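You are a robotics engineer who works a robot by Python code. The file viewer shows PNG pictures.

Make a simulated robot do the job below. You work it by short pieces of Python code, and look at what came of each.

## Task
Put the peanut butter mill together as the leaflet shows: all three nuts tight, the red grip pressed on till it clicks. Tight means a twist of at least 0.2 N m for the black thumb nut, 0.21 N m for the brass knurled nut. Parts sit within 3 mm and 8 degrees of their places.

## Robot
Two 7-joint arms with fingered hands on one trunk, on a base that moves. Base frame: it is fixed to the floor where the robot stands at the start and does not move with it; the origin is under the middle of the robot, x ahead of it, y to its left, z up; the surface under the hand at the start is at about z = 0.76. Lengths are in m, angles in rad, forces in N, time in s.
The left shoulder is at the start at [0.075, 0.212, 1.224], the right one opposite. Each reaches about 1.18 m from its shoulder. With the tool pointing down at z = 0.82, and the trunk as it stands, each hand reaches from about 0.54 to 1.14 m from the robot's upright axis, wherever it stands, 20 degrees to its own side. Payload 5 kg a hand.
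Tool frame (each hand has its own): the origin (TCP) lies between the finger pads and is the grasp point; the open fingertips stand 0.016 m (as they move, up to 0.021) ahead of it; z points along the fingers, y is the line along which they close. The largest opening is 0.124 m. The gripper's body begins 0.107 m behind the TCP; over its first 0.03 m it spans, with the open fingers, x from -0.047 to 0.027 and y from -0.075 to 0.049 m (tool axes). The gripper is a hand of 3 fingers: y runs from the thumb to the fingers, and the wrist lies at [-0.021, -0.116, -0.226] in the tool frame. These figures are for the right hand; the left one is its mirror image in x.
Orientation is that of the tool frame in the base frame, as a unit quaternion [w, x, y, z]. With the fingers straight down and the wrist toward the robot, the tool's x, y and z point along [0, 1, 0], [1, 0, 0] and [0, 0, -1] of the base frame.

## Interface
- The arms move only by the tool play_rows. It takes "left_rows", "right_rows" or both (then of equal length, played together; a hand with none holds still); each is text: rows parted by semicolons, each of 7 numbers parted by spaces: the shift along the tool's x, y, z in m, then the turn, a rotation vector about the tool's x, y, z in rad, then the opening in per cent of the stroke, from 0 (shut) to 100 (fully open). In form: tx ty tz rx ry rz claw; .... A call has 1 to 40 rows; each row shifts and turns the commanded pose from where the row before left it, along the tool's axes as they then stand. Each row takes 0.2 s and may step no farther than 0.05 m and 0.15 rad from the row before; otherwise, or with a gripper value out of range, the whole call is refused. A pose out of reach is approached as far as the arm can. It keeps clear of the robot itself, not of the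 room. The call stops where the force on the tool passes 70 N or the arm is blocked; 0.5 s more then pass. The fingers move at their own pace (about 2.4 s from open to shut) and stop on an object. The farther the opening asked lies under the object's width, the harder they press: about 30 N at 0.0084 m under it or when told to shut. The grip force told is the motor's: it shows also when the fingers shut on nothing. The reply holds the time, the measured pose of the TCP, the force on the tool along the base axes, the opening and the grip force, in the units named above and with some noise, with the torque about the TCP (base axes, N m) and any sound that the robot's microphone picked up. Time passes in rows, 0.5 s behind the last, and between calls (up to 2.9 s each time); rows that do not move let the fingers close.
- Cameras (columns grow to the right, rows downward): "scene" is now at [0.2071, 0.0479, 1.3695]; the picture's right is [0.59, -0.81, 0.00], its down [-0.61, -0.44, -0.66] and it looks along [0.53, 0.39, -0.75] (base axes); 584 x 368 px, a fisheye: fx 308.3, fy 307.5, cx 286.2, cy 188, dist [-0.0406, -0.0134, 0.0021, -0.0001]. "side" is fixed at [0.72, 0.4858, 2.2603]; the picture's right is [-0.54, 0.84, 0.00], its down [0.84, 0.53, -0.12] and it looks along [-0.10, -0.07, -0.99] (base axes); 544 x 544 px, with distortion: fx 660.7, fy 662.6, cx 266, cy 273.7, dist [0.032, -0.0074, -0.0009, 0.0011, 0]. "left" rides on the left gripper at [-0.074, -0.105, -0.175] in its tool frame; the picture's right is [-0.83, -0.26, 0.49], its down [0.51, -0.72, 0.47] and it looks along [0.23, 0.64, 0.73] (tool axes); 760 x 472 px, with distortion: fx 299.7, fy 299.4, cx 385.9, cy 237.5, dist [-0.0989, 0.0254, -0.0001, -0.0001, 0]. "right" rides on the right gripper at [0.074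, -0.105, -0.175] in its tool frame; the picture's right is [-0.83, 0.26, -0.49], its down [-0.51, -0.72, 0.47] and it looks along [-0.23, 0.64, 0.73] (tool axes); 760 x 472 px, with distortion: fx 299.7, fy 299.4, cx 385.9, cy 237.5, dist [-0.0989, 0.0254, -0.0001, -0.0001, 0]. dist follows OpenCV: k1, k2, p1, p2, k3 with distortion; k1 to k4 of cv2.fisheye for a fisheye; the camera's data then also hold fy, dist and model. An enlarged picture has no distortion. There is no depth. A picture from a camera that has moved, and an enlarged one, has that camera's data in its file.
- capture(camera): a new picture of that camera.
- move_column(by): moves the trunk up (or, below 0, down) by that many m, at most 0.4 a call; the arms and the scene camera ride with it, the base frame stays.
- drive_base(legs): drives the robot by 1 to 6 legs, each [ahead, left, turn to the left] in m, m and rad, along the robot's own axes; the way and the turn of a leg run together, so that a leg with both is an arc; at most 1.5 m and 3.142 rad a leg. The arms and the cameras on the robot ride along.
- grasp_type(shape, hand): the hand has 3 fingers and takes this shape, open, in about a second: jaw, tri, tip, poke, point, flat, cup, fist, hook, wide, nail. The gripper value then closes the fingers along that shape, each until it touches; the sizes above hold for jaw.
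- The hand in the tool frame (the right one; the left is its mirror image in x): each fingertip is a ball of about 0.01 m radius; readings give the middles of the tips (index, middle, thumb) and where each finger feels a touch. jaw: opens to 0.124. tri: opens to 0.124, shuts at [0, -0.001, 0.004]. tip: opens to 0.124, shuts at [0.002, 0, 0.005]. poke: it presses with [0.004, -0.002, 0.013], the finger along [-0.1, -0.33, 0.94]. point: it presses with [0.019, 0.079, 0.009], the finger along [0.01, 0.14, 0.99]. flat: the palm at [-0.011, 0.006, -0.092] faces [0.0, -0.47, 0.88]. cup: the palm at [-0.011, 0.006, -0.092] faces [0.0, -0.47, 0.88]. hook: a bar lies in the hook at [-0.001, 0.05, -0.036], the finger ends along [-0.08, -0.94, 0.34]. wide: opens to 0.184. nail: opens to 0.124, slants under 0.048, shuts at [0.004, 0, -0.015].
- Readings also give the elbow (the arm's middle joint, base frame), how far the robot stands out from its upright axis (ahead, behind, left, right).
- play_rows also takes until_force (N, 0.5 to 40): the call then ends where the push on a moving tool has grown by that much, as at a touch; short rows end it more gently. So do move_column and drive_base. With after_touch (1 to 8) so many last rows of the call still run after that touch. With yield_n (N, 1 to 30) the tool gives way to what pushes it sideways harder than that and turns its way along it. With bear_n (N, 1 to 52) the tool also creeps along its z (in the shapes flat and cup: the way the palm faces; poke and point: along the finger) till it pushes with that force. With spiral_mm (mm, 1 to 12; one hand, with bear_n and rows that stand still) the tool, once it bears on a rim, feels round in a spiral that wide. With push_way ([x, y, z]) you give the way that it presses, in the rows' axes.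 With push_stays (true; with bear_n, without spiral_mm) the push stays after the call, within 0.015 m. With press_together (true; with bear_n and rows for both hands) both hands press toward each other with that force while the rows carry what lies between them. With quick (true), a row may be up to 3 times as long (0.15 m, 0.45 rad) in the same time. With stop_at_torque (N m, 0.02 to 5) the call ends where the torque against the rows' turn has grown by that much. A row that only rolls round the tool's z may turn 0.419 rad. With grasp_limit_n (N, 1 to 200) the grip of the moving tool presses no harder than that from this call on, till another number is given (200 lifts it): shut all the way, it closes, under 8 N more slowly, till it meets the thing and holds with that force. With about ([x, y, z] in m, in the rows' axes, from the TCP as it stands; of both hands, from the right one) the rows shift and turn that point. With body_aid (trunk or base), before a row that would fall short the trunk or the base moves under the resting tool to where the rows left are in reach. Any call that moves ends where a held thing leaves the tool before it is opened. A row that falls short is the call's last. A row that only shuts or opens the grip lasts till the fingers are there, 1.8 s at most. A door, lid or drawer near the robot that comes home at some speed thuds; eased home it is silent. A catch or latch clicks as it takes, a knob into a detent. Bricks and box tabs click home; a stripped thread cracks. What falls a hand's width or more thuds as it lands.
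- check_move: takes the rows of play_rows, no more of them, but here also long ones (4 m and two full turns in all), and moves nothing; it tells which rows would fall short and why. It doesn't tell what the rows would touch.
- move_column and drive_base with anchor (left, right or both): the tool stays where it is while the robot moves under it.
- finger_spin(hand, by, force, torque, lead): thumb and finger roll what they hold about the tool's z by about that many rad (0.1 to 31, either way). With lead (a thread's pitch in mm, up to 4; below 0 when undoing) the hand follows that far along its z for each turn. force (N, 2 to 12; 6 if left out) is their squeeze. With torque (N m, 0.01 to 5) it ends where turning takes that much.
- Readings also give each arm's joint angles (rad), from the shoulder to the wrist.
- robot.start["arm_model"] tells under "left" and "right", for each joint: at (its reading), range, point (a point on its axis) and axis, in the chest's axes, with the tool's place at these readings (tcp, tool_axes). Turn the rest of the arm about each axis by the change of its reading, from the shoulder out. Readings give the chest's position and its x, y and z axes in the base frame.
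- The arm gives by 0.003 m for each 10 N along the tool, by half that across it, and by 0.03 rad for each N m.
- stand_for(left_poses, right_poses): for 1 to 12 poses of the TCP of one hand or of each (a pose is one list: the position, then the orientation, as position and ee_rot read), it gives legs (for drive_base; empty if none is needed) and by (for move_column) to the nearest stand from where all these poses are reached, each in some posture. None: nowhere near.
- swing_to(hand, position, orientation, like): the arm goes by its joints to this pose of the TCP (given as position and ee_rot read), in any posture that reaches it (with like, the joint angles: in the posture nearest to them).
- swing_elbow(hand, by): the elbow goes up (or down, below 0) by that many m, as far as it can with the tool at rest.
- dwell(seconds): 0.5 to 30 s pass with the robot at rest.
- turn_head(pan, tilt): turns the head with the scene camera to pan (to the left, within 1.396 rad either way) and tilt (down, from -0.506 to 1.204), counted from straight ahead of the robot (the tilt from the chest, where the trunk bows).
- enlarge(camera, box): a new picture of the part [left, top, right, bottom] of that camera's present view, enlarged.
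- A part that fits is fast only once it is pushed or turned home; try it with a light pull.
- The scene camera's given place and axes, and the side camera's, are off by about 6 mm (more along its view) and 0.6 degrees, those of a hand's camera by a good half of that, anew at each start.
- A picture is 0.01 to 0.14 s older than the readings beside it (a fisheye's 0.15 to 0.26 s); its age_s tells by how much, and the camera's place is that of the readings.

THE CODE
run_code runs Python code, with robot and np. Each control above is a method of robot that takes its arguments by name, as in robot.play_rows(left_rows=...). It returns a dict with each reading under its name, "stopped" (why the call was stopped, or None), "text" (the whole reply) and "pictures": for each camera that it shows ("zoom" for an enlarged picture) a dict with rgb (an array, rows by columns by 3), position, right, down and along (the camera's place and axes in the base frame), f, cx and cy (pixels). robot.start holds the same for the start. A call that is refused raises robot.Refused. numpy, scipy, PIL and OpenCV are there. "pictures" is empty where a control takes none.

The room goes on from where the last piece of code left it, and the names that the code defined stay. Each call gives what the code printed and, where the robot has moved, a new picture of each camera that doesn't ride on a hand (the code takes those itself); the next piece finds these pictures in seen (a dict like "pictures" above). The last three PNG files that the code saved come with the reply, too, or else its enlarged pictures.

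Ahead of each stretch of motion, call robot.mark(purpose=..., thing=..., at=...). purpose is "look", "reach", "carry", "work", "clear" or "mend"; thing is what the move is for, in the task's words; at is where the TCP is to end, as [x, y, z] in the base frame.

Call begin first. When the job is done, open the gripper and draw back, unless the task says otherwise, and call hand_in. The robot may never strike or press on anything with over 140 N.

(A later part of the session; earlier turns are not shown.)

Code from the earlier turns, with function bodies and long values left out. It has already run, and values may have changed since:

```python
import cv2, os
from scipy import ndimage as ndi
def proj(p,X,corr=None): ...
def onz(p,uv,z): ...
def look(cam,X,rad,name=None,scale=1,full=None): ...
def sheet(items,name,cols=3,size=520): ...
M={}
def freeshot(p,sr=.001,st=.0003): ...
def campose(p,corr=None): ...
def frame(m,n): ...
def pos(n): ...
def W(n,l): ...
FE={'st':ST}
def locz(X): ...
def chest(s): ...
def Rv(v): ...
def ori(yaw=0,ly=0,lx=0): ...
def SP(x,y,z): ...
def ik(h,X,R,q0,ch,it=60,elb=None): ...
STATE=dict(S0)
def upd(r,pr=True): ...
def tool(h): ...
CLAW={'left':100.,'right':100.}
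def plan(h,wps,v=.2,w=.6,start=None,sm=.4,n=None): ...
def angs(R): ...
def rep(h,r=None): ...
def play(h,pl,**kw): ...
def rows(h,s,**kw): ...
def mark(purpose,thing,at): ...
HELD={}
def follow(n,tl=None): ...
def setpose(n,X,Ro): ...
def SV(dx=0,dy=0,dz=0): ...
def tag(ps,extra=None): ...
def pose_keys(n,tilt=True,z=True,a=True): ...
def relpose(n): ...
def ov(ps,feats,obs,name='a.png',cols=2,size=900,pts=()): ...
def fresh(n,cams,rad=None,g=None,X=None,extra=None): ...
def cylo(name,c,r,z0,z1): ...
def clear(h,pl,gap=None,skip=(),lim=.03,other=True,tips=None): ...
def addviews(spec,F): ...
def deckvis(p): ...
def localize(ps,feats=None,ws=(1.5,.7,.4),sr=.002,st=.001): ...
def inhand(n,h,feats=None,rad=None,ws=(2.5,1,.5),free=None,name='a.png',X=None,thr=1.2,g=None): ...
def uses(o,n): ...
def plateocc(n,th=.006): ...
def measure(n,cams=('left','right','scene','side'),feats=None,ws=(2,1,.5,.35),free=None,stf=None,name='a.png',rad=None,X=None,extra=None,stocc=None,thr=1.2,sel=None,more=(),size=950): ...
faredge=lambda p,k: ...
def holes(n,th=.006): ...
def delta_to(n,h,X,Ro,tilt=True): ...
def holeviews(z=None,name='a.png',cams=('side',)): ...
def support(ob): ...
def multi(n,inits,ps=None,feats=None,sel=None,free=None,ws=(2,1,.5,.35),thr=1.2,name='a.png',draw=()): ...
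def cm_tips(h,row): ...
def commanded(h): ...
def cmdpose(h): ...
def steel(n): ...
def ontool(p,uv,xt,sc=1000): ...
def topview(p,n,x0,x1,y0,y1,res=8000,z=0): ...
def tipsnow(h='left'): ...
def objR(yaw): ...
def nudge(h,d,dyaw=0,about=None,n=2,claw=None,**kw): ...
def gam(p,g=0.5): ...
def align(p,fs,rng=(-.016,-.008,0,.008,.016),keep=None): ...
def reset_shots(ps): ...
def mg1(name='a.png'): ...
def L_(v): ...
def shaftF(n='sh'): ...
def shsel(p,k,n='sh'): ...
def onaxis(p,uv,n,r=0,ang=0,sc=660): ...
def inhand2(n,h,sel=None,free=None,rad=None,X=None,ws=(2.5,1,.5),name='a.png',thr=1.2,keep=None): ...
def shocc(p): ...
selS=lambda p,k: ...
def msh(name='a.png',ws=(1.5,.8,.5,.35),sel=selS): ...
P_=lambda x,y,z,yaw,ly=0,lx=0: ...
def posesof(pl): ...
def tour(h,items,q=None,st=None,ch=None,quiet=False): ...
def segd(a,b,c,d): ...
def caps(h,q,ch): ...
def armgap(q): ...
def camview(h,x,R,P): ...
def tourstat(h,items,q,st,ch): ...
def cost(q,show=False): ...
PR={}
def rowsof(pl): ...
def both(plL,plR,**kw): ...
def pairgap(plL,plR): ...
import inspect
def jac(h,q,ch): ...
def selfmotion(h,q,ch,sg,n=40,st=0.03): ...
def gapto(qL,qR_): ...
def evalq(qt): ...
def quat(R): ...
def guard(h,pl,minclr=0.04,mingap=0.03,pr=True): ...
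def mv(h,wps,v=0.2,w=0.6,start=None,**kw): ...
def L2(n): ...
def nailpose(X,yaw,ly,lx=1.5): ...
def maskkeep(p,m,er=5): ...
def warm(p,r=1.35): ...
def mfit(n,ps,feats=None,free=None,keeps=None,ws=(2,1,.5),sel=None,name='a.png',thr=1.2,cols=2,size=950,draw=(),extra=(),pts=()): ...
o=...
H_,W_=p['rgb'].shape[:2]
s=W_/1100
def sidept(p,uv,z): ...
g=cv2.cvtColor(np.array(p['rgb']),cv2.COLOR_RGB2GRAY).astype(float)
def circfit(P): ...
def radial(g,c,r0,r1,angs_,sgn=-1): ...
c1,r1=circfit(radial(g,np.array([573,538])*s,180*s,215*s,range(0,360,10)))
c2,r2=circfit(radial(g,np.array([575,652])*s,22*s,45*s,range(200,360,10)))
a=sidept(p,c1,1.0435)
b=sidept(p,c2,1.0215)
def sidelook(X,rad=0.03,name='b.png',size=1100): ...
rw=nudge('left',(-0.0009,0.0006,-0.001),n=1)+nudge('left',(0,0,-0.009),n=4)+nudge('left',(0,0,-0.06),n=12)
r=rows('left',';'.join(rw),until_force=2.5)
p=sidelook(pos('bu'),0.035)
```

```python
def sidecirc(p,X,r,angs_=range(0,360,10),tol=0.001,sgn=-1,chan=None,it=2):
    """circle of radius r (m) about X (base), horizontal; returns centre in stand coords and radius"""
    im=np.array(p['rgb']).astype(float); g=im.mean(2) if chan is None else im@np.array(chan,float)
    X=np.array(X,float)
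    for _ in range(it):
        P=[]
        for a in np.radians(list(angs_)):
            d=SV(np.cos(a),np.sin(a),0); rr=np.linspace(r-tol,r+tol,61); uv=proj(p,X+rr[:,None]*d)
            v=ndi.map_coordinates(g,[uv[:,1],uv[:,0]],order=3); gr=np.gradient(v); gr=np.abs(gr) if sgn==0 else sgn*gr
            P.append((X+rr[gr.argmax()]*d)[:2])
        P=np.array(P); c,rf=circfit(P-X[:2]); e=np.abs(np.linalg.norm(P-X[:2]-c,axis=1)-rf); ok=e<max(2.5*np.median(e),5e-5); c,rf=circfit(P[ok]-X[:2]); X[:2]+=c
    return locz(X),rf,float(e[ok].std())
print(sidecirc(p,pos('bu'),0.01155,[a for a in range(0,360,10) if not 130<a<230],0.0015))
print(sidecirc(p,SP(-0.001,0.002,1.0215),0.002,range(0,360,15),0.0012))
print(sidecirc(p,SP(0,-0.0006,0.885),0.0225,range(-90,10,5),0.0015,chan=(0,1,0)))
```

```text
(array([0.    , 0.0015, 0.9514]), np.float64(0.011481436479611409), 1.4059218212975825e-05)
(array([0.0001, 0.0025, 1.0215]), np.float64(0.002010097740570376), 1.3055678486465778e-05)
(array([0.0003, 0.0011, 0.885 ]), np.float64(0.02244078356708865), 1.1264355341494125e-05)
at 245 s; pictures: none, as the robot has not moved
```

```python
rw=nudge('left',(0.0005,-0.0013,-0.015),n=3)+nudge('left',(0,0,-0.030),n=6)+nudge('left',(0,0,-0.011),n=7)
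r=rows('left',';'.join(rw),until_force=2.5)
print(r['stopped'])
follow('bu'); print('pred',L2('bu'))
p=sidelook(pos('bu'),0.035)
print(sidecirc(p,pos('bu'),0.01155,[a for a in range(0,360,10) if not 130<a<230],0.0015))
print(sidecirc(p,SP(0.0005,0.001,1.0215),0.002,range(0,360,15),0.0015))
ps=fresh('bu',('left','scene'),rad=0.045)
sheet(ps,'a.png',2,950)
```

```text
left t 248.8 at [ 0.0004 -0.0029  0.886 ] ang [32.18 29.74  2.25] F [ 0.5 -0.1 -0.7] T [-0.02 -0.    0.01] gap 0.0324 grip 12.2
   tips [[-0.0042, 0.0262, -0.0143], [0.0121, -0.0028, -0.0708], [-0.0038, -0.0275, -0.0163]] q [0.841, 0.754, -0.258, 1.979, 0.339, -1.372, 1.435] elb [-0.48  0.31  0.9 ] clr [0.201 0.499 0.17 ]
   ! left_touch: [[-0.0003, 0.02, -0.0055], -, [0.0016, -0.0209, -0.0049]]
   ! left joints allow a turn about the tool's z of: [1.047, -0.873]
   ! stops so far: 1
   ! stopped in row 16 (left hand): the force on the tool changed by as much as was asked; the commanded pose now lies on the row's line, as far along as the tool got
stopped in row 16 (left hand): the force on the tool changed by as much as was asked; the commanded pose now lies on the row's line, as far along as the tool got
pred [-0.0015  0.0007  0.8984]
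(array([-0.0003, -0.0009,  0.8984]), np.float64(0.011489698477990288), 1.1403491599354671e-05)
(array([-0.    , -0.0004,  1.0215]), np.float64(0.0020015706202691427), 1.2747737391383352e-05)
at 249 s; pictures: scene, side, b.png, a.png
```

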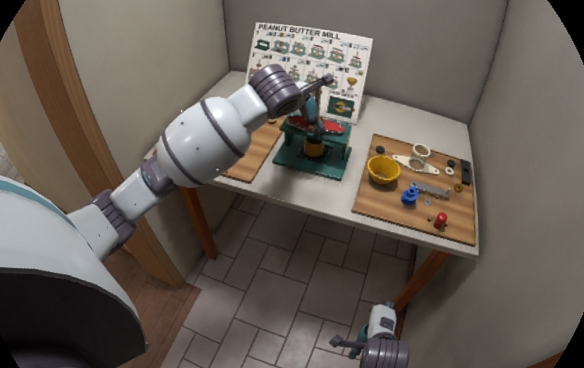

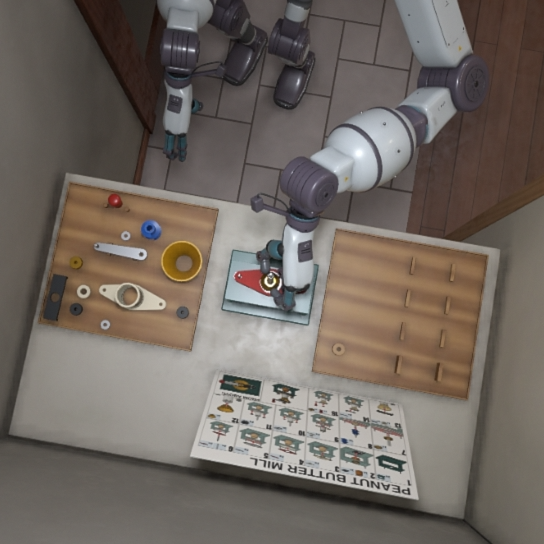

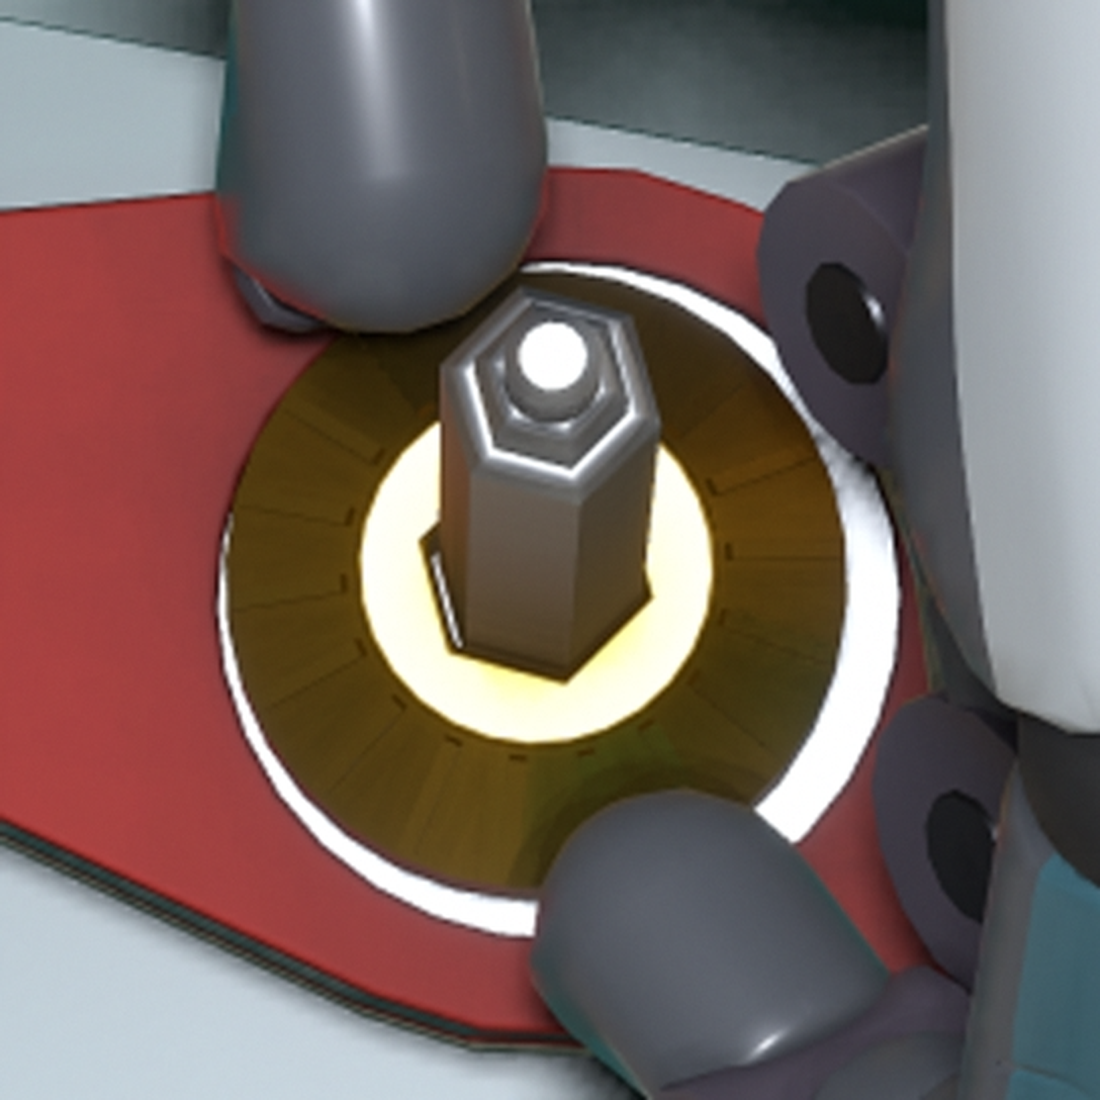

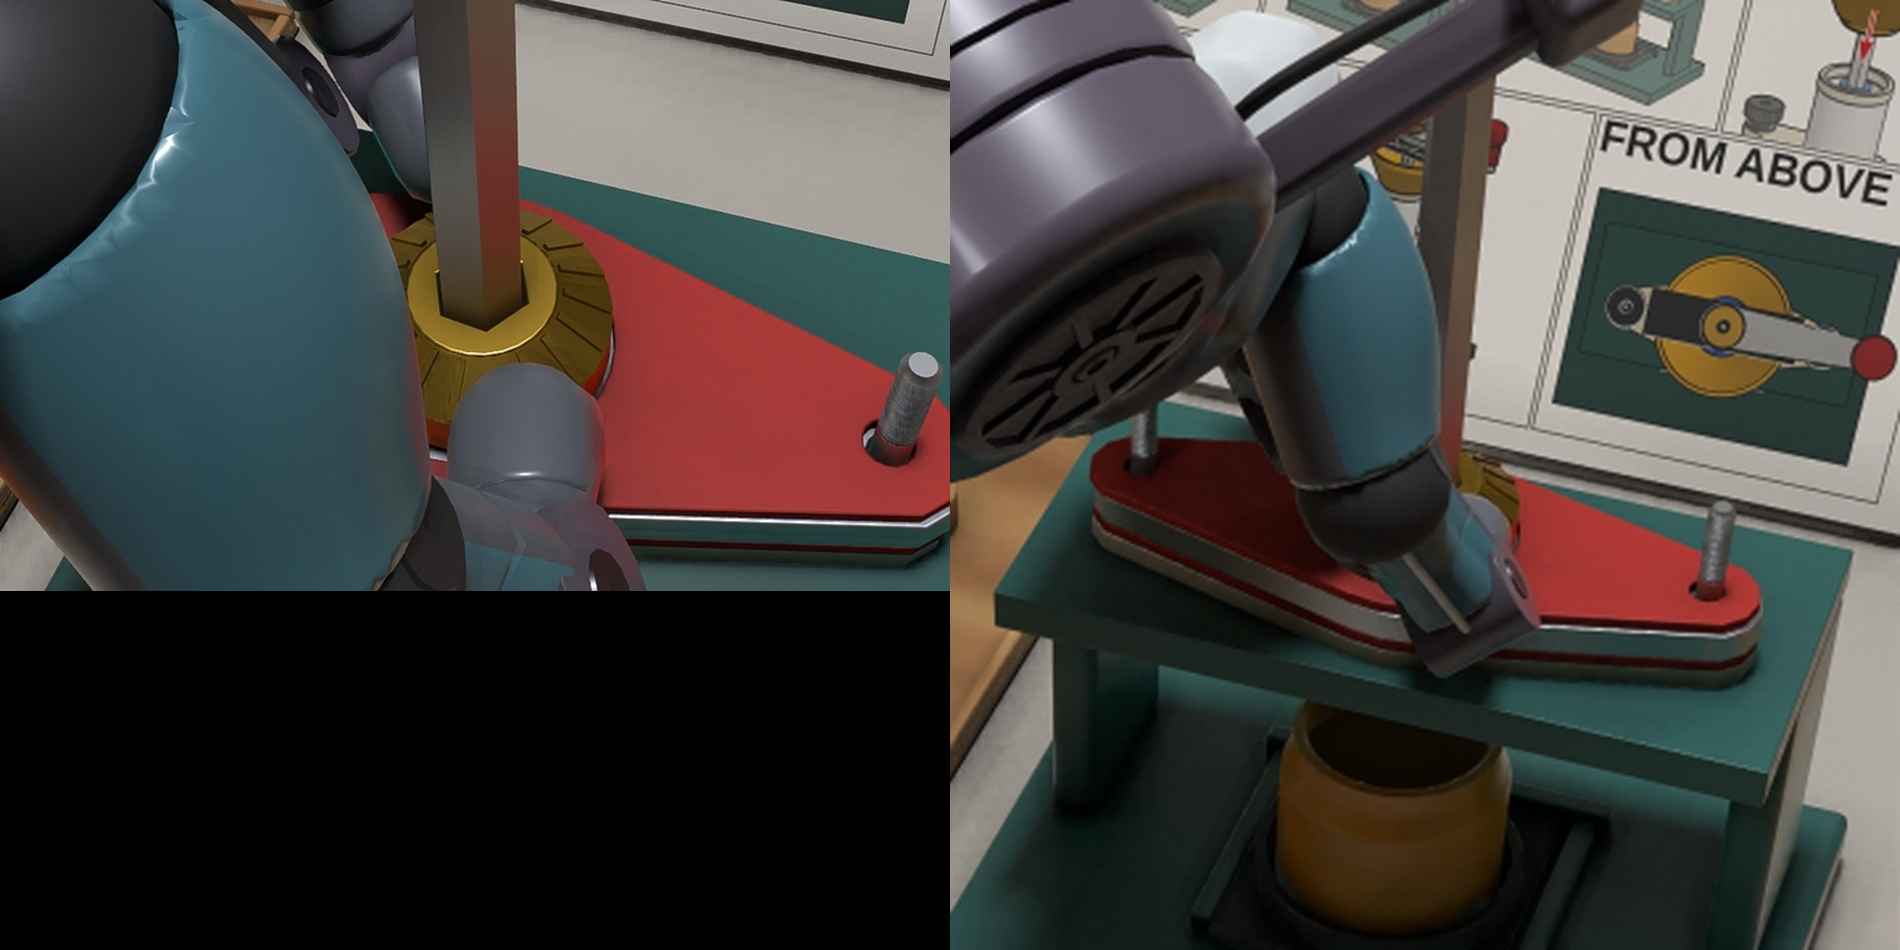

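```python
setpose('bu',SP(0,-0.0006,0.8988),objR(85.5))
print({k:round(float(v),4) for k,v in M.items() if k.startswith('aug.')}, np.degrees(M['aug.a']-M['st.a']), FE['aug'].keys() if 'aug' in FE else None)
pa=fresh('aug',('scene','side'),rad=0.04,X=pos('aug')-[0,0,0.02])
print(type(PR['aug']))
sheet([PR['aug']]+pa,'a.png',2,950)
```

```text
{'aug.x': 0.637, 'aug.y': 0.1189, 'aug.z': 0.8112, 'aug.a': -2.3631, 'aug.ro': 0.0112, 'aug.af': 0.013} -158.4344698340242 dict_keys(['ro', 'hex'])
<class 'dict'>
at 249 s; pictures: a.png
```

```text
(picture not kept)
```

```python
o=FE['aug']['ro'](M); print(type(o),[np.shape(a) for a in o], [a for a in dir(FE['aug']['ro']) if not a.startswith('__')])
M.update({'aug.R':0.0203,'aug.d0':0.003,'aug.p':0.020,'aug.t':0.002,'aug.e':0.0})
def helix(n,t0,t1,N,low=False,inner=False):
    def f(m):
        R_,o_=frame(m,n); t=np.linspace(t0,t1,N)*2*np.pi; a=np.pi+m['aug.e']-t; r=m['aug.ro'] if inner else m['aug.R']
        z=-m['aug.d0']-m['aug.p']*t/2/np.pi-(m['aug.t'] if low else 0)
        X=np.c_[r*np.cos(a),r*np.sin(a),z]; T=np.c_[r*np.sin(a),-r*np.cos(a),-m['aug.p']/2/np.pi*np.ones(N)]; T/=np.linalg.norm(T,axis=1)[:,None]
        return o_+X@R_.T,T@R_.T
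    return f
FA={'h':helix('aug',0,2,120),'hi':helix('aug',0,1,40,inner=True)}
pa3=[PR['aug']]+pa
ov(pa3,list(FA.values())+list(FE['aug'].values()),[],'a.png',2,950)
```

```text
Traceback (most recent call last):
  File "code186", line 1, in <module>
    o=FE['aug']['ro'](M); print(type(o),[np.shape(a) for a in o], [a for a in dir(FE['aug']['ro']) if not a.startswith('__')])
TypeError: circ.<locals>.f() missing 1 required positional argument: 'C'
at 249 s; pictures: none, as the robot has not moved
```

```python
o=FE['aug']['ro'](M,np.array([0,0,2.])); print(type(o),[np.shape(a) for a in o], [a for a in dir(FE['aug']['ro']) if not a.startswith('__')])
M.update({'aug.R':0.0203,'aug.d0':0.003,'aug.p':0.020,'aug.t':0.002,'aug.e':0.0})
def helix(n,t0,t1,N,low=False,inner=False):
    def f(m,C):
        R_,o_=frame(m,n); t=np.linspace(t0,t1,N)*2*np.pi; a=np.pi+m['aug.e']-t; r=m['aug.ro'] if inner else m['aug.R']
        z=-m['aug.d0']-m['aug.p']*t/2/np.pi-(m['aug.t'] if low else 0)
        X=np.c_[r*np.cos(a),r*np.sin(a),z]; T=np.c_[r*np.sin(a),-r*np.cos(a),-m['aug.p']/2/np.pi*np.ones(N)]; T/=np.linalg.norm(T,axis=1)[:,None]
        return o_+X@R_.T,T@R_.T
    return f
FA={'h':helix('aug',0,2,120),'hi':helix('aug',0,1,40,inner=True)}
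pa3=[PR['aug']]+pa
ov(pa3,list(FA.values())+list(FE['aug'].values()),[],'a.png',2,950)
```

```text
<class 'tuple'> [(48, 3), (48, 3)] []
at 249 s; pictures: a.png
```

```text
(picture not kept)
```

```python
M['aug.d0']=0.0023
TIPC=np.array([-0.0015,0,-0.001])
def tippose(X,yaw,ly,lx=0,c=TIPC):
    R=ori(yaw,ly,lx); return X-R@c,R
Xc=pos('aug')-[0,0,0.0096]
Xg,Rg=tippose(Xc,-5,30,12)
print(locz(Xg), 'closing axis',locz(SP(0,0,0)+Rg[:,1]), 'z',locz(SP(0,0,0)+Rg[:,2]))
```

```text
[-0.0779 -0.286   0.8   ] closing axis [0.9835 0.0183 0.1801] z [ 0.1645 -0.5053 -0.8471]
at 249 s; pictures: none, as the robot has not moved
```

```python
def ori2(az,el,lean):
    a,e=np.radians([az,el]); y=SV(np.cos(e)*np.cos(a),np.cos(e)*np.sin(a),np.sin(e)); x=SV(-np.sin(a),np.cos(a),0); z=np.cross(x,y)
    R0=np.c_[x,y,z]; Ra=Rv(y*np.radians(lean))@R0; Rb=Rv(-y*np.radians(lean))@R0
    return Ra if (Ra[:,2]@x)*lean<=0 else Rb
Rg=ori2(-5,13,30); Xg=Xc-Rg@TIPC; print(angs(Rg), np.round(ori2(35,0,30)-ori(35,30,0),3))
x,R=tool('left')
wps=[(x+SV(-0.004,0.008,0.03),R),(SP(-0.045,0.025,0.945),ori(28,30,4)),(SP(-0.105,-0.02,0.95),ori(20,30,7)),(SP(-0.115,-0.15,0.925),ori(8,30,11)),(Xg+SV(-0.01,0.015,0.075),Rg)]
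pl=plan('left',wps,v=0.14,w=0.5,start=cmdpose('left'))
guard('left',pl); clear('left',pl,gap=0.041)
q=ik('left',*pl[1][-1][:2],np.array(STATE['left_joint angles']),chest(STATE))[0]
Rp=ori2(-1,13,30)
o=tour('left',[('pre',(pl[1][-1][0],Rg)),('grasp',(Xg,Rg)),('up',(Xg+[0,0,.08],Rg)),('via',(SP(-0.05,-0.12,1.04),Rp)),('top',(SP(0,0,1.07),Rp)),('seat',(SP(0,0,0.934),Rp))])
print(np.round([gapto(v[0],np.array(STATE['right_joint angles'])) for v in o.values()],3))
```

```text
[-5. 30. 13.] [[ 0.  0. -0.]
 [ 0. -0.  0.]
 [ 0.  0.  0.]]
guard: rows 18 clr [0.18  0.331 0.147] armgap 0.229 margin 0.22(j4) err 0.0000 q [ 0.96  0.59 -0.6   2.02  0.34 -1.1   1.13]
clear: studL 13.6 mm (row 1), shaft 9.7 mm (row 2), stack 11.8 mm (row 1)
pre        q [ 0.95  0.59 -0.59  2.02  0.34 -1.1   1.12] mg 0.47(j4) err 0.0000 elb [-0.45  0.22  0.87] wr [-0.23 -0.13  1.03] clr [0.2  0.33 0.15]
grasp      q [ 0.9   0.54 -0.62  1.9   0.26 -0.96  1.12] mg 0.50(j4) err 0.0000 elb [-0.47  0.21  0.85] wr [-0.22 -0.14  0.95] clr [0.26 0.32 0.11]
up         q [ 0.99  0.55 -0.6   1.99  0.34 -1.11  1.12] mg 0.52(j4) err 0.0000 elb [-0.44  0.21  0.87] wr [-0.22 -0.14  1.03] clr [0.27 0.32 0.12]
via        q [ 1.07  0.85 -0.35  2.12  0.71 -1.24  1.08] mg 0.40(j4) err 0.0000 elb [-0.43  0.32  0.97] wr [-0.2   0.01  1.19] clr [0.16 0.32 0.14]
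top        q [ 1.02  1.01 -0.21  1.96  0.98 -1.11  0.88] mg 0.40(j4) err 0.0000 elb [-0.45  0.38  1.02] wr [-0.15  0.13  1.22] clr [0.12 0.48 0.24]
seat       q [ 0.8   0.96 -0.22  1.92  0.86 -0.9   0.84] mg 0.55(j4) err 0.0000 elb [-0.5   0.38  0.97] wr [-0.15  0.13  1.09] clr [0.12 0.59 0.21]
[0.229 0.191 0.237 0.38  0.487 0.427]
at 249 s; pictures: scene, side
```

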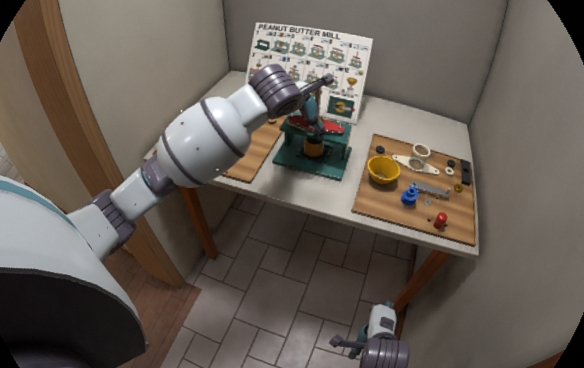

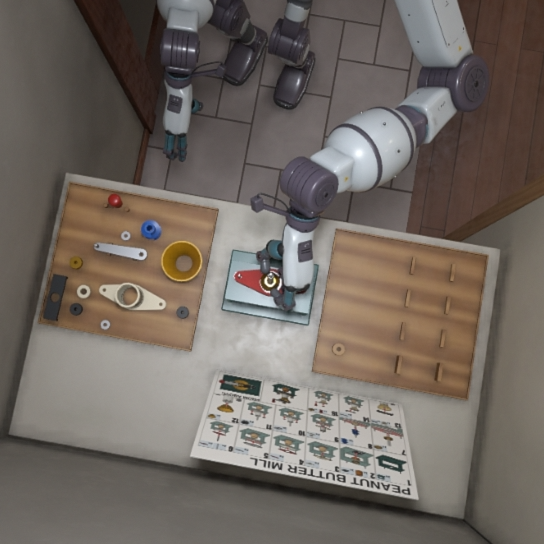

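```python
mark('clear','brass burr',SP(-0.045,0.025,0.945))
r=rows('left','0 0 0 0 0 0 33'); CLAW['left']=33
HELD.pop('bu',None)
pl=plan('left',wps,v=0.14,w=0.5,start=cmdpose('left'))
guard('left',pl)
mark('reach','blue auger',Xg)
r=play('left',pl)
r=robot.grasp_type(shape='tip',hand='left'); upd(r,False); CLAW['left']=100; rep('left')
cylo('burr',(0,0),0.0205,0.885,0.8988)
ps=fresh('aug',('left','side'),rad=0.04,X=pos('aug')-[0,0,0.015])
pb=fresh('bu',('scene','side'),rad=0.04)
ov(ps+pb,list(FA.values())+list(FE['aug'].values())+list(FE['bu'].values()),[],'a.png',2,950)
```

```text
left t 250.9 at [ 0.0012 -0.0054  0.8877] ang [32.15 29.76  2.27] F [ 0.6 -0.4 -0.3] T [-0.03  0.01  0.01] gap 0.0406 grip 0.0
   tips [[-0.0042, 0.0303, -0.0134], [0.0123, -0.0045, -0.0566], [-0.003, -0.0308, -0.0171]] q [0.84, 0.754, -0.258, 1.983, 0.337, -1.374, 1.436] elb [-0.48  0.31  0.9 ] clr [0.201 0.499 0.17 ]
   ! left_mean force: [0.04, -0.05, -0.06]
   ! right_mean force: [-0.15, 0.01, -0.15]
   ! left joints allow a turn about the tool's z of: [1.047, -0.873]
   ! stops so far: 1
guard: rows 18 clr [0.18  0.331 0.147] armgap 0.229 margin 0.22(j4) err 0.0000 q [ 0.96  0.59 -0.6   2.02  0.34 -1.1   1.13]
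left t 255.0 at [-0.0876 -0.272   0.874 ] ang [-4.77 29.99 12.76] F [-1.3  0.  -0.4] T [-0.04 -0.02  0.  ] gap 0.0406 grip 0.1
   tips [[-0.0042, 0.0303, -0.0134], [0.0123, -0.0045, -0.0566], [-0.003, -0.0308, -0.0171]] q [0.955, 0.581, -0.588, 2.023, 0.34, -1.103, 1.124] elb [-0.45  0.22  0.87] clr [0.258 0.33  0.146]
   ! left joints allow a turn about the tool's z of: [0.873, -1.222]
   ! stops so far: 1
left t 255.9 at [-0.0876 -0.272   0.874 ] ang [-4.79 29.97 12.76] F [-0.7 -0.6  0.6] T [-0.02  0.03  0.  ] gap 0.1093 grip 0.0
   tips [[-0.001, 0.0681, 0.0035], [0.0123, -0.0045, -0.0566], [-0.001, -0.0706, 0.0016]] q [0.955, 0.581, -0.588, 2.023, 0.34, -1.103, 1.124] elb [-0.45  0.22  0.87] clr [0.258 0.33  0.146]
at 256 s; pictures: scene, side, a.png
```

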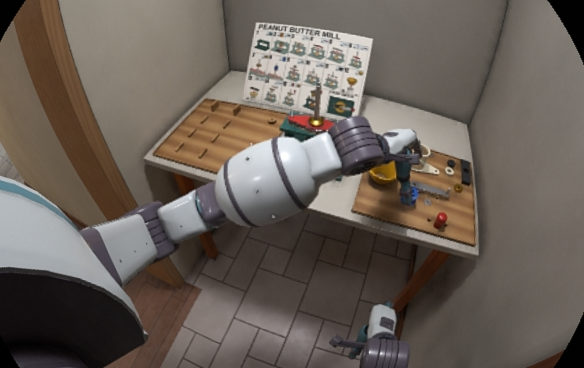

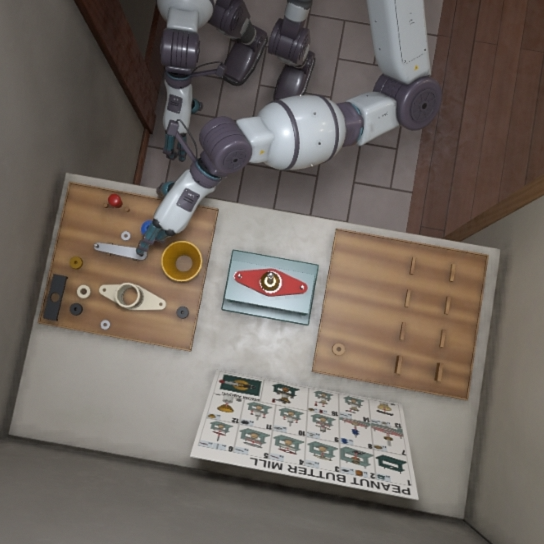

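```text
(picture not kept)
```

```python
FE['aug']['h']=helix('aug',0.01,0.3,24)
def blue(p):
    im=cv2.GaussianBlur(np.array(p['rgb']).astype(np.float32),(0,0),1.0); return (im[...,2]>1.45*im[...,1])
def near(m,k=4): return ndi.binary_dilation(m,iterations=k)
ob=mfit('aug',ps[:1],keeps=[maskkeep(ps[0],near(blue(ps[0])),0)],free=lambda k:k in('aug.x','aug.y'),ws=(1.5,1,.5),name=None)
Xc=pos('aug')-[0,0,0.0096]; Xg=Xc-Rg@TIPC
pl=plan('left',[(Xg+[0,0,0.03],Rg,{'claw':46}),(Xg,Rg,{'v':0.025})],v=0.04,w=0.3,start=cmdpose('left'))
guard('left',pl); print([round(r_[2]) for r_ in pl[1]])
r=play('left',pl)
ps=fresh('aug',('left','side'),rad=0.04,X=pos('aug')-[0,0,0.01])
ob=mfit('aug',ps[:1],keeps=[maskkeep(ps[0],near(blue(ps[0])),0)],free=lambda k:k in('aug.x','aug.y'),ws=(1.5,1,.5),name=None)
x,R=tool('left'); print('grip line centre in tool',R.T@(pos('aug')-[0,0,0.0096]-x))
ov(ps,list(FA.values())+list(FE['aug'].values()),ob,'a.png',2,950)
```

```text
res 1.28 n 108
aug at [-0.0791 -0.2871  0.8112] yaw -158.43 top leans (x,y) deg [0. 0.]
guard: rows 15 clr [0.257 0.316 0.112] armgap 0.190 margin 0.49(j4) err 0.0000 q [ 0.9   0.54 -0.62  1.91  0.26 -0.96  1.12]
[46, 46, 46, 46, 46, 46, 46, 46, 46, 46, 46, 46, 46, 46, 46]
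left t 259.2 at [-0.0798 -0.2857  0.8016] ang [-5.29 29.99 12.88] F [-0.5 -0.3  0. ] T [ 0.03  0.01 -0.02] gap 0.057 grip 0.1
   tips [[0.0, 0.0384, 0.0049], [0.0123, -0.0045, -0.0566], [-0.0008, -0.0389, 0.0038]] q [0.901, 0.543, -0.628, 1.908, 0.269, -0.963, 1.115] elb [-0.47  0.21  0.85] clr [0.277 0.316 0.114]
   ! left joints allow a turn about the tool's z of: [0.873, -1.571]
   ! stops so far: 1
res 1.90 n 108
aug at [-0.0782 -0.286   0.8112] yaw -158.43 top leans (x,y) deg [0. 0.]
grip line centre in tool [0.0001 0.0016 0.0004]
at 259 s; pictures: scene, side, a.png
```

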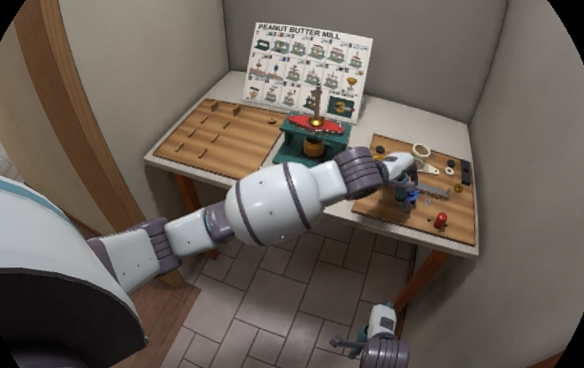

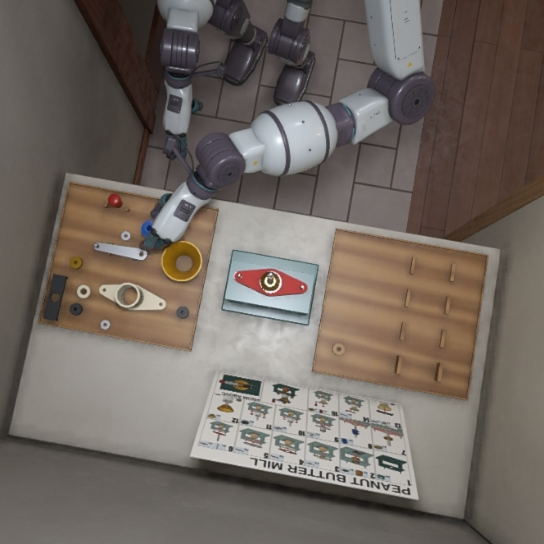

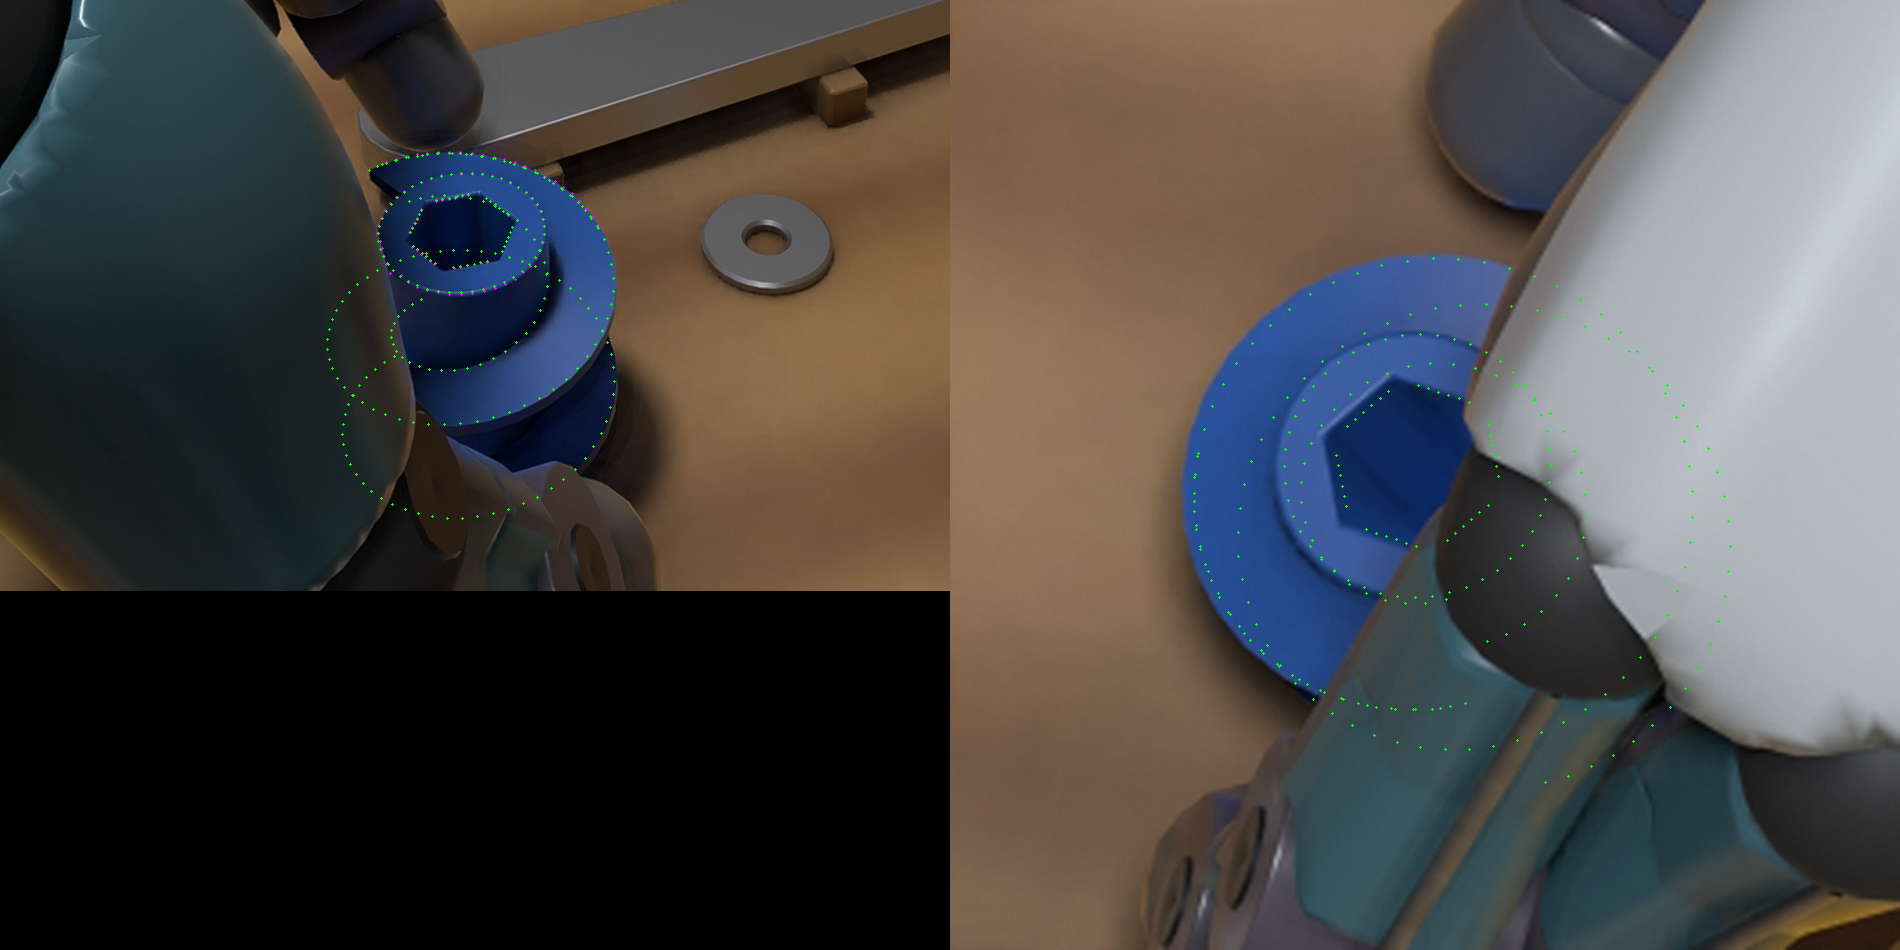

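```python
r=rows('left','0 0.0008 0 0 0 0 40;0 0.0007 0.0003 0 0 0 37;0 0 0 0 0 0 10;0 0 0 0 0 0 10;0 0 0 0 0 0 10',grasp_limit_n=10); CLAW['left']=10
ps=fresh('aug',('left',),rad=0.04,X=pos('aug')-[0,0,0.01])
FE['aug']['h2']=helix('aug',0.3,0.5,16); FE['aug']['h3']=helix('aug',1.25,1.4,12)
old=frame(M,'aug')
M['aug.rx']=M['aug.ry']=0.
ob=mfit('aug',ps[:1],keeps=[maskkeep(ps[0],near(blue(ps[0])),0)],free=lambda k:k in('aug.x','aug.y','aug.a'),ws=(1.5,1,.5),name=None)
ov(ps,list(FA.values())+list(FE['aug'].values()),ob,'a.png',1,1300)
```

```text
left t 261.8 at [-0.0785 -0.2865  0.7991] ang [-5.42 29.84 12.78] F [-0.3  0.1 -0.1] T [ 0.01  0.03 -0.03] gap 0.0306 grip 9.6
   tips [[-0.0017, 0.0218, 0.0034], [0.0124, -0.0044, -0.0676], [0.0006, -0.0247, 0.0026]] q [0.904, 0.543, -0.628, 1.901, 0.271, -0.962, 1.112] elb [-0.47  0.21  0.85] clr [0.277 0.317 0.112]
   ! left_mean force: [0.21, 0.28, 0.29]
   ! left_touch: [[-0.002, 0.0198, -0.0008], -, [-0.0009, -0.0184, -0.0021]]
   ! right_mean force: [0.14, 0.16, -0.08]
   ! left joints allow a turn about the tool's z of: [0.873, -1.571]
   ! stops so far: 1
res 2.82 n 44
aug at [-0.0789 -0.2862  0.8112] yaw -176.81 top leans (x,y) deg [0. 0.]
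at 262 s; pictures: scene, side, a.png
```

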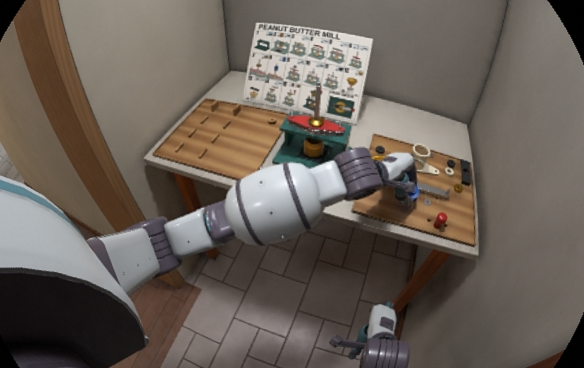

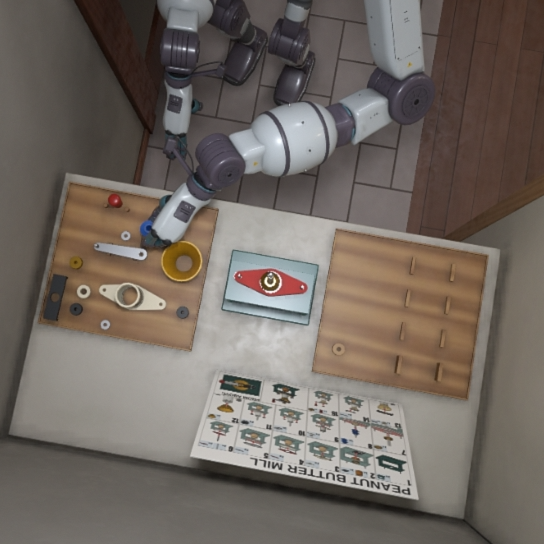

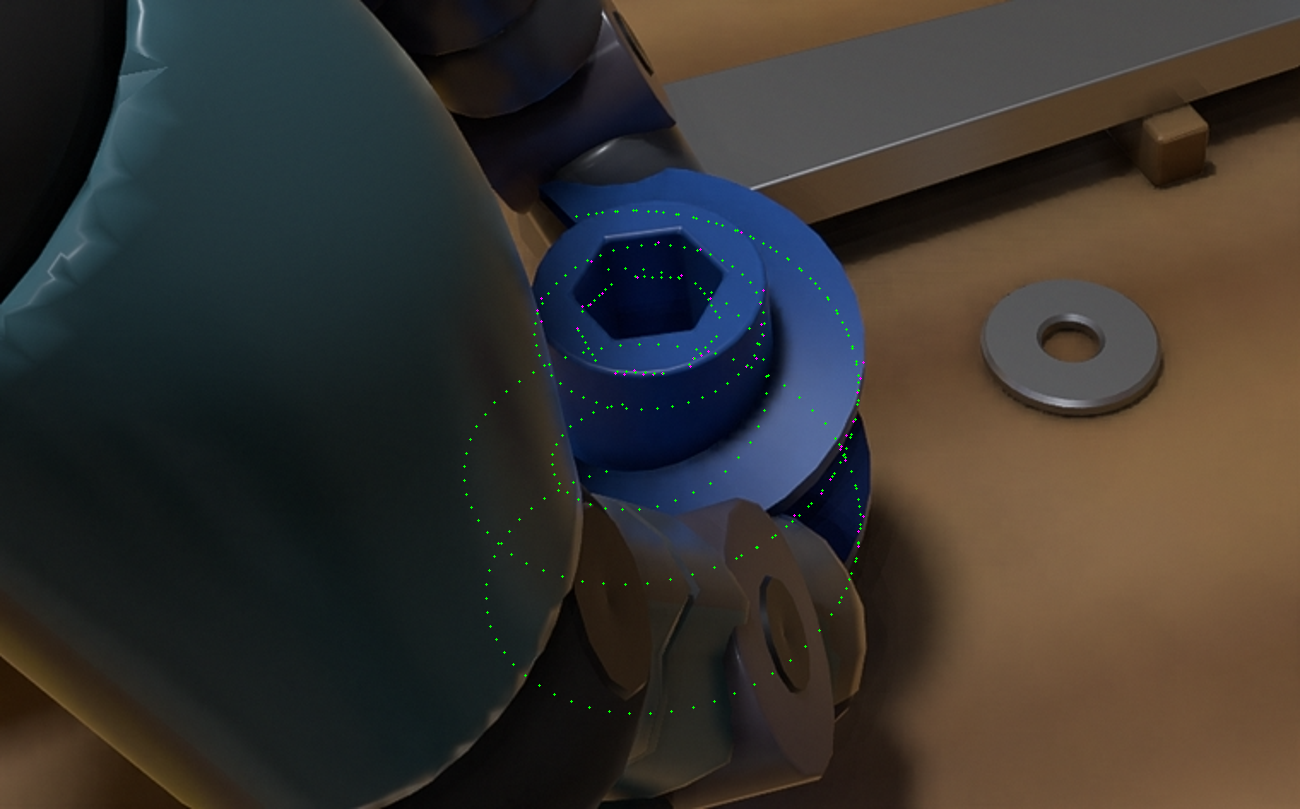

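```python
setpose('aug',old[1],old[0])
p=ps[0]; s=p['rgb'].shape[1]/1300
from scipy.optimize import least_squares
def pnp(n,p,L,uv,prior=None):
    R0,o0=frame(M,n); L=np.array(L,float); uv=np.array(uv,float)
    def res(v):
        X=o0+v[:3]+L@(Rv(v[3:])@R0).T; r=(proj(p,X)-uv).ravel()
        return np.r_[r,v[:3]/prior[0],v[3:]/prior[1]] if prior else r
    s_=least_squares(res,np.zeros(6),x_scale=[1e-3]*3+[1e-2]*3); v=s_.x; setpose(n,o0+v[:3],Rv(v[3:])@R0); print('pnp rms',np.sqrt(np.mean(s_.fun**2))); relpose(n)
rc=0.0136/np.sqrt(3)
hexc=[[rc*np.cos(i*np.pi/3),rc*np.sin(i*np.pi/3),0] for i in range(6)]
print((proj(p,np.array([W('aug',c) for c in hexc]))/s).round())
print(proj(p,np.array([W('aug',[-0.0203,0,-0.0023])]))/s)
```

```text
[[698. 361.]
 [723. 304.]
 [670. 265.]
 [593. 280.]
 [565. 334.]
 [617. 376.]]
[[518.9157 236.9044]]
at 262 s; pictures: none, as the robot has not moved
```

```python
uv=np.array([(691,330),(724,277),(681,228),(605,237),(574,292),(613,339),(540,186)])*s
pnp('aug',p,hexc+[[-0.0203,0,-0.0023]],uv,prior=(0.003,0.2))
M['aug.af']=0.0135
ob=mfit('aug',[p],keeps=[maskkeep(p,near(blue(p)),0)],free=pose_keys('aug',True,True,True),ws=(1.5,1,.5,.35),name=None)
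ov([p],list(FA.values())+list(FE['aug'].values()),ob,'a.png',1,1300)
print('bottom centre',locz(W('aug',[0,0,-0.0454])))
```

```text
pnp rms 0.9328824096299512
aug at [-0.0726 -0.2883  0.8103] yaw -165.03 top leans (x,y) deg [-4.22  1.32]
res 2.85 n 100
aug at [-0.0798 -0.2864  0.8172] yaw -170.53 top leans (x,y) deg [-5.69 -0.33]
bottom centre [-0.0753 -0.2862  0.772 ]
at 262 s; pictures: a.png
```

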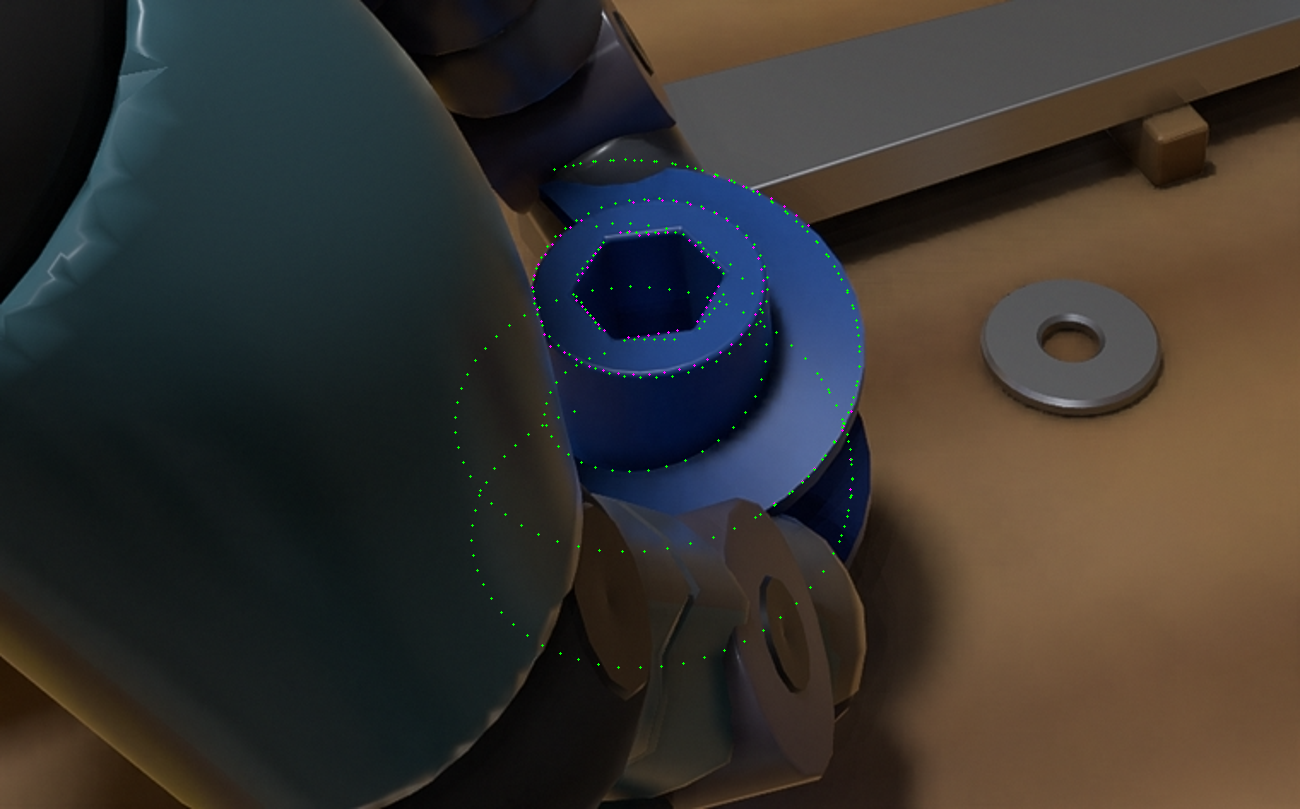

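```python
cur=frame(M,'aug')
def helixS(n,t0,t1,N,mode):
    """mode: 'sil' silhouette edge (top edge on far side, low edge on near side); 'top' top edge; vis filter by self occlusion"""
    def f(m,C):
        R_,o_=frame(m,n); t=np.linspace(t0,t1,N)*2*np.pi; a=np.pi+m['aug.e']-t; Cl=(C-o_)@R_
        r=m['aug.ro'] if mode=='in' else m['aug.R']
        nearside=(Cl[0]*np.cos(a)+Cl[1]*np.sin(a))>m['aug.R']
        z=-(m['aug.di'] if mode=='in' else m['aug.d0'])-m['aug.p']*t/2/np.pi-(m['aug.t']*nearside if mode=='sil' else 0)
        X=np.c_[r*np.cos(a),r*np.sin(a),z]; T=np.c_[r*np.sin(a),-r*np.cos(a),-m['aug.p']/2/np.pi*np.ones(N)]; T/=np.linalg.norm(T,axis=1)[:,None]
        return o_+X@R_.T,T@R_.T
    return f
def augocc(p,n='aug'):
    R_,o_=frame(M,n); C=(campose(p)[1]-o_)@R_
    def k(uv,X):
        l=(X-o_)@R_; d=C-l; d/=np.linalg.norm(d,axis=1)[:,None]; ok=np.ones(len(X),bool); prev=None
        for s_ in np.arange(0.002,0.08,0.0004):
            q=l+s_*d; r=np.hypot(q[:,0],q[:,1]); ok&=~((r<M['aug.ro']+0.0003)&(q[:,2]<0)&(q[:,2]>-0.046)&(s_>0.003))
            tt=((np.pi-np.arctan2(q[:,1],q[:,0]))/(2*np.pi))%1
            for j in (0,1):
                zt=-M['aug.d0']-M['aug.p']*(tt+j); ok&=~((r<M['aug.R']+0.0004)&(r>M['aug.ro'])&(q[:,2]<zt)&(q[:,2]>zt-0.002))
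        return ok
    return k
M['aug.di']=0.0018; M['aug.t']=0.0015; M['aug.af']=0.0135
FE['aug']={'ro':FE['aug']['ro'],'hex':FE['aug']['hex'],'sil':helixS('aug',0.01,1.99,140,'sil'),'in':helixS('aug',0.02,1.0,40,'in')}
setpose('aug',SP(-0.0782,-0.2868,0.8112),objR(-158.4))
AND=lambda *ks:(lambda uv,X:np.all([k(uv,X) for k in ks],0))
keys=set(['aug.'+k for k in('x','y','a','R','d0','di','p','t','af','ro')])
for p_ in pa3[:2]: keys|=set(freeshot(p_,.002,.0005))
ob=mfit('aug',pa3,keeps=[AND(augocc(p_),maskkeep(p_,near(blue(p_)),0)) for p_ in pa3],free=lambda k:k in keys,ws=(1,.6,.4))
print({k:round(float(v),5) for k,v in M.items() if k.startswith('aug.')})
```

```text
res 0.71 n 551
aug at [-0.0782 -0.2868  0.8112] yaw -158.25 top leans (x,y) deg [0. 0.]
{'aug.x': 0.63697, 'aug.y': 0.11885, 'aug.z': 0.8112, 'aug.a': -2.35992, 'aug.ro': 0.0113, 'aug.af': 0.01305, 'aug.R': 0.02048, 'aug.d0': 0.00219, 'aug.p': 0.01951, 'aug.t': 0.00193, 'aug.e': 0.0, 'aug.rx': 0.0, 'aug.ry': 0.0, 'aug.di': 0.00191}
at 262 s; pictures: a.png
```

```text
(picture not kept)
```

```python
setpose('aug',SP(-0.0785,-0.2866,0.8155),objR(-166))
def augfit(cams=('left','side'),rad=0.04,ws=(2,1.2,.7,.4),shots=True,name='a.png'):
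    ps=fresh('aug',cams,rad=rad,X=W('aug',[0,0,-0.015]))
    fk_=pose_keys('aug',True,True,True); keys=set()
    if shots:
        for p_ in ps:
            if p_['cam']!='left': keys|=set(freeshot(p_,.001,.0003))
    for w in ws:
        ob=mfit('aug',ps,keeps=[AND(augocc(p_),maskkeep(p_,near(blue(p_),3),0)) for p_ in ps],free=lambda k:fk_(k) or k in keys,ws=(w,),name=name if w==ws[-1] else None)
    print('bottom centre',locz(W('aug',[0,0,-0.0454]))); return ps
ps=augfit(('left','side','scene'))
```

```text
res 1.00 n 194
aug at [-0.0787 -0.2865  0.8162] yaw -164.19 top leans (x,y) deg [-3.03  2.58]
res 0.83 n 209
aug at [-0.0786 -0.2865  0.8162] yaw -164.06 top leans (x,y) deg [-2.74  2.73]
res 0.79 n 207
aug at [-0.0787 -0.2865  0.8163] yaw -164.06 top leans (x,y) deg [-2.72  2.73]
res 0.76 n 208
aug at [-0.0787 -0.2865  0.8163] yaw -164.08 top leans (x,y) deg [-2.77  2.72]
bottom centre [-0.0765 -0.2887  0.771 ]
at 262 s; pictures: a.png
```

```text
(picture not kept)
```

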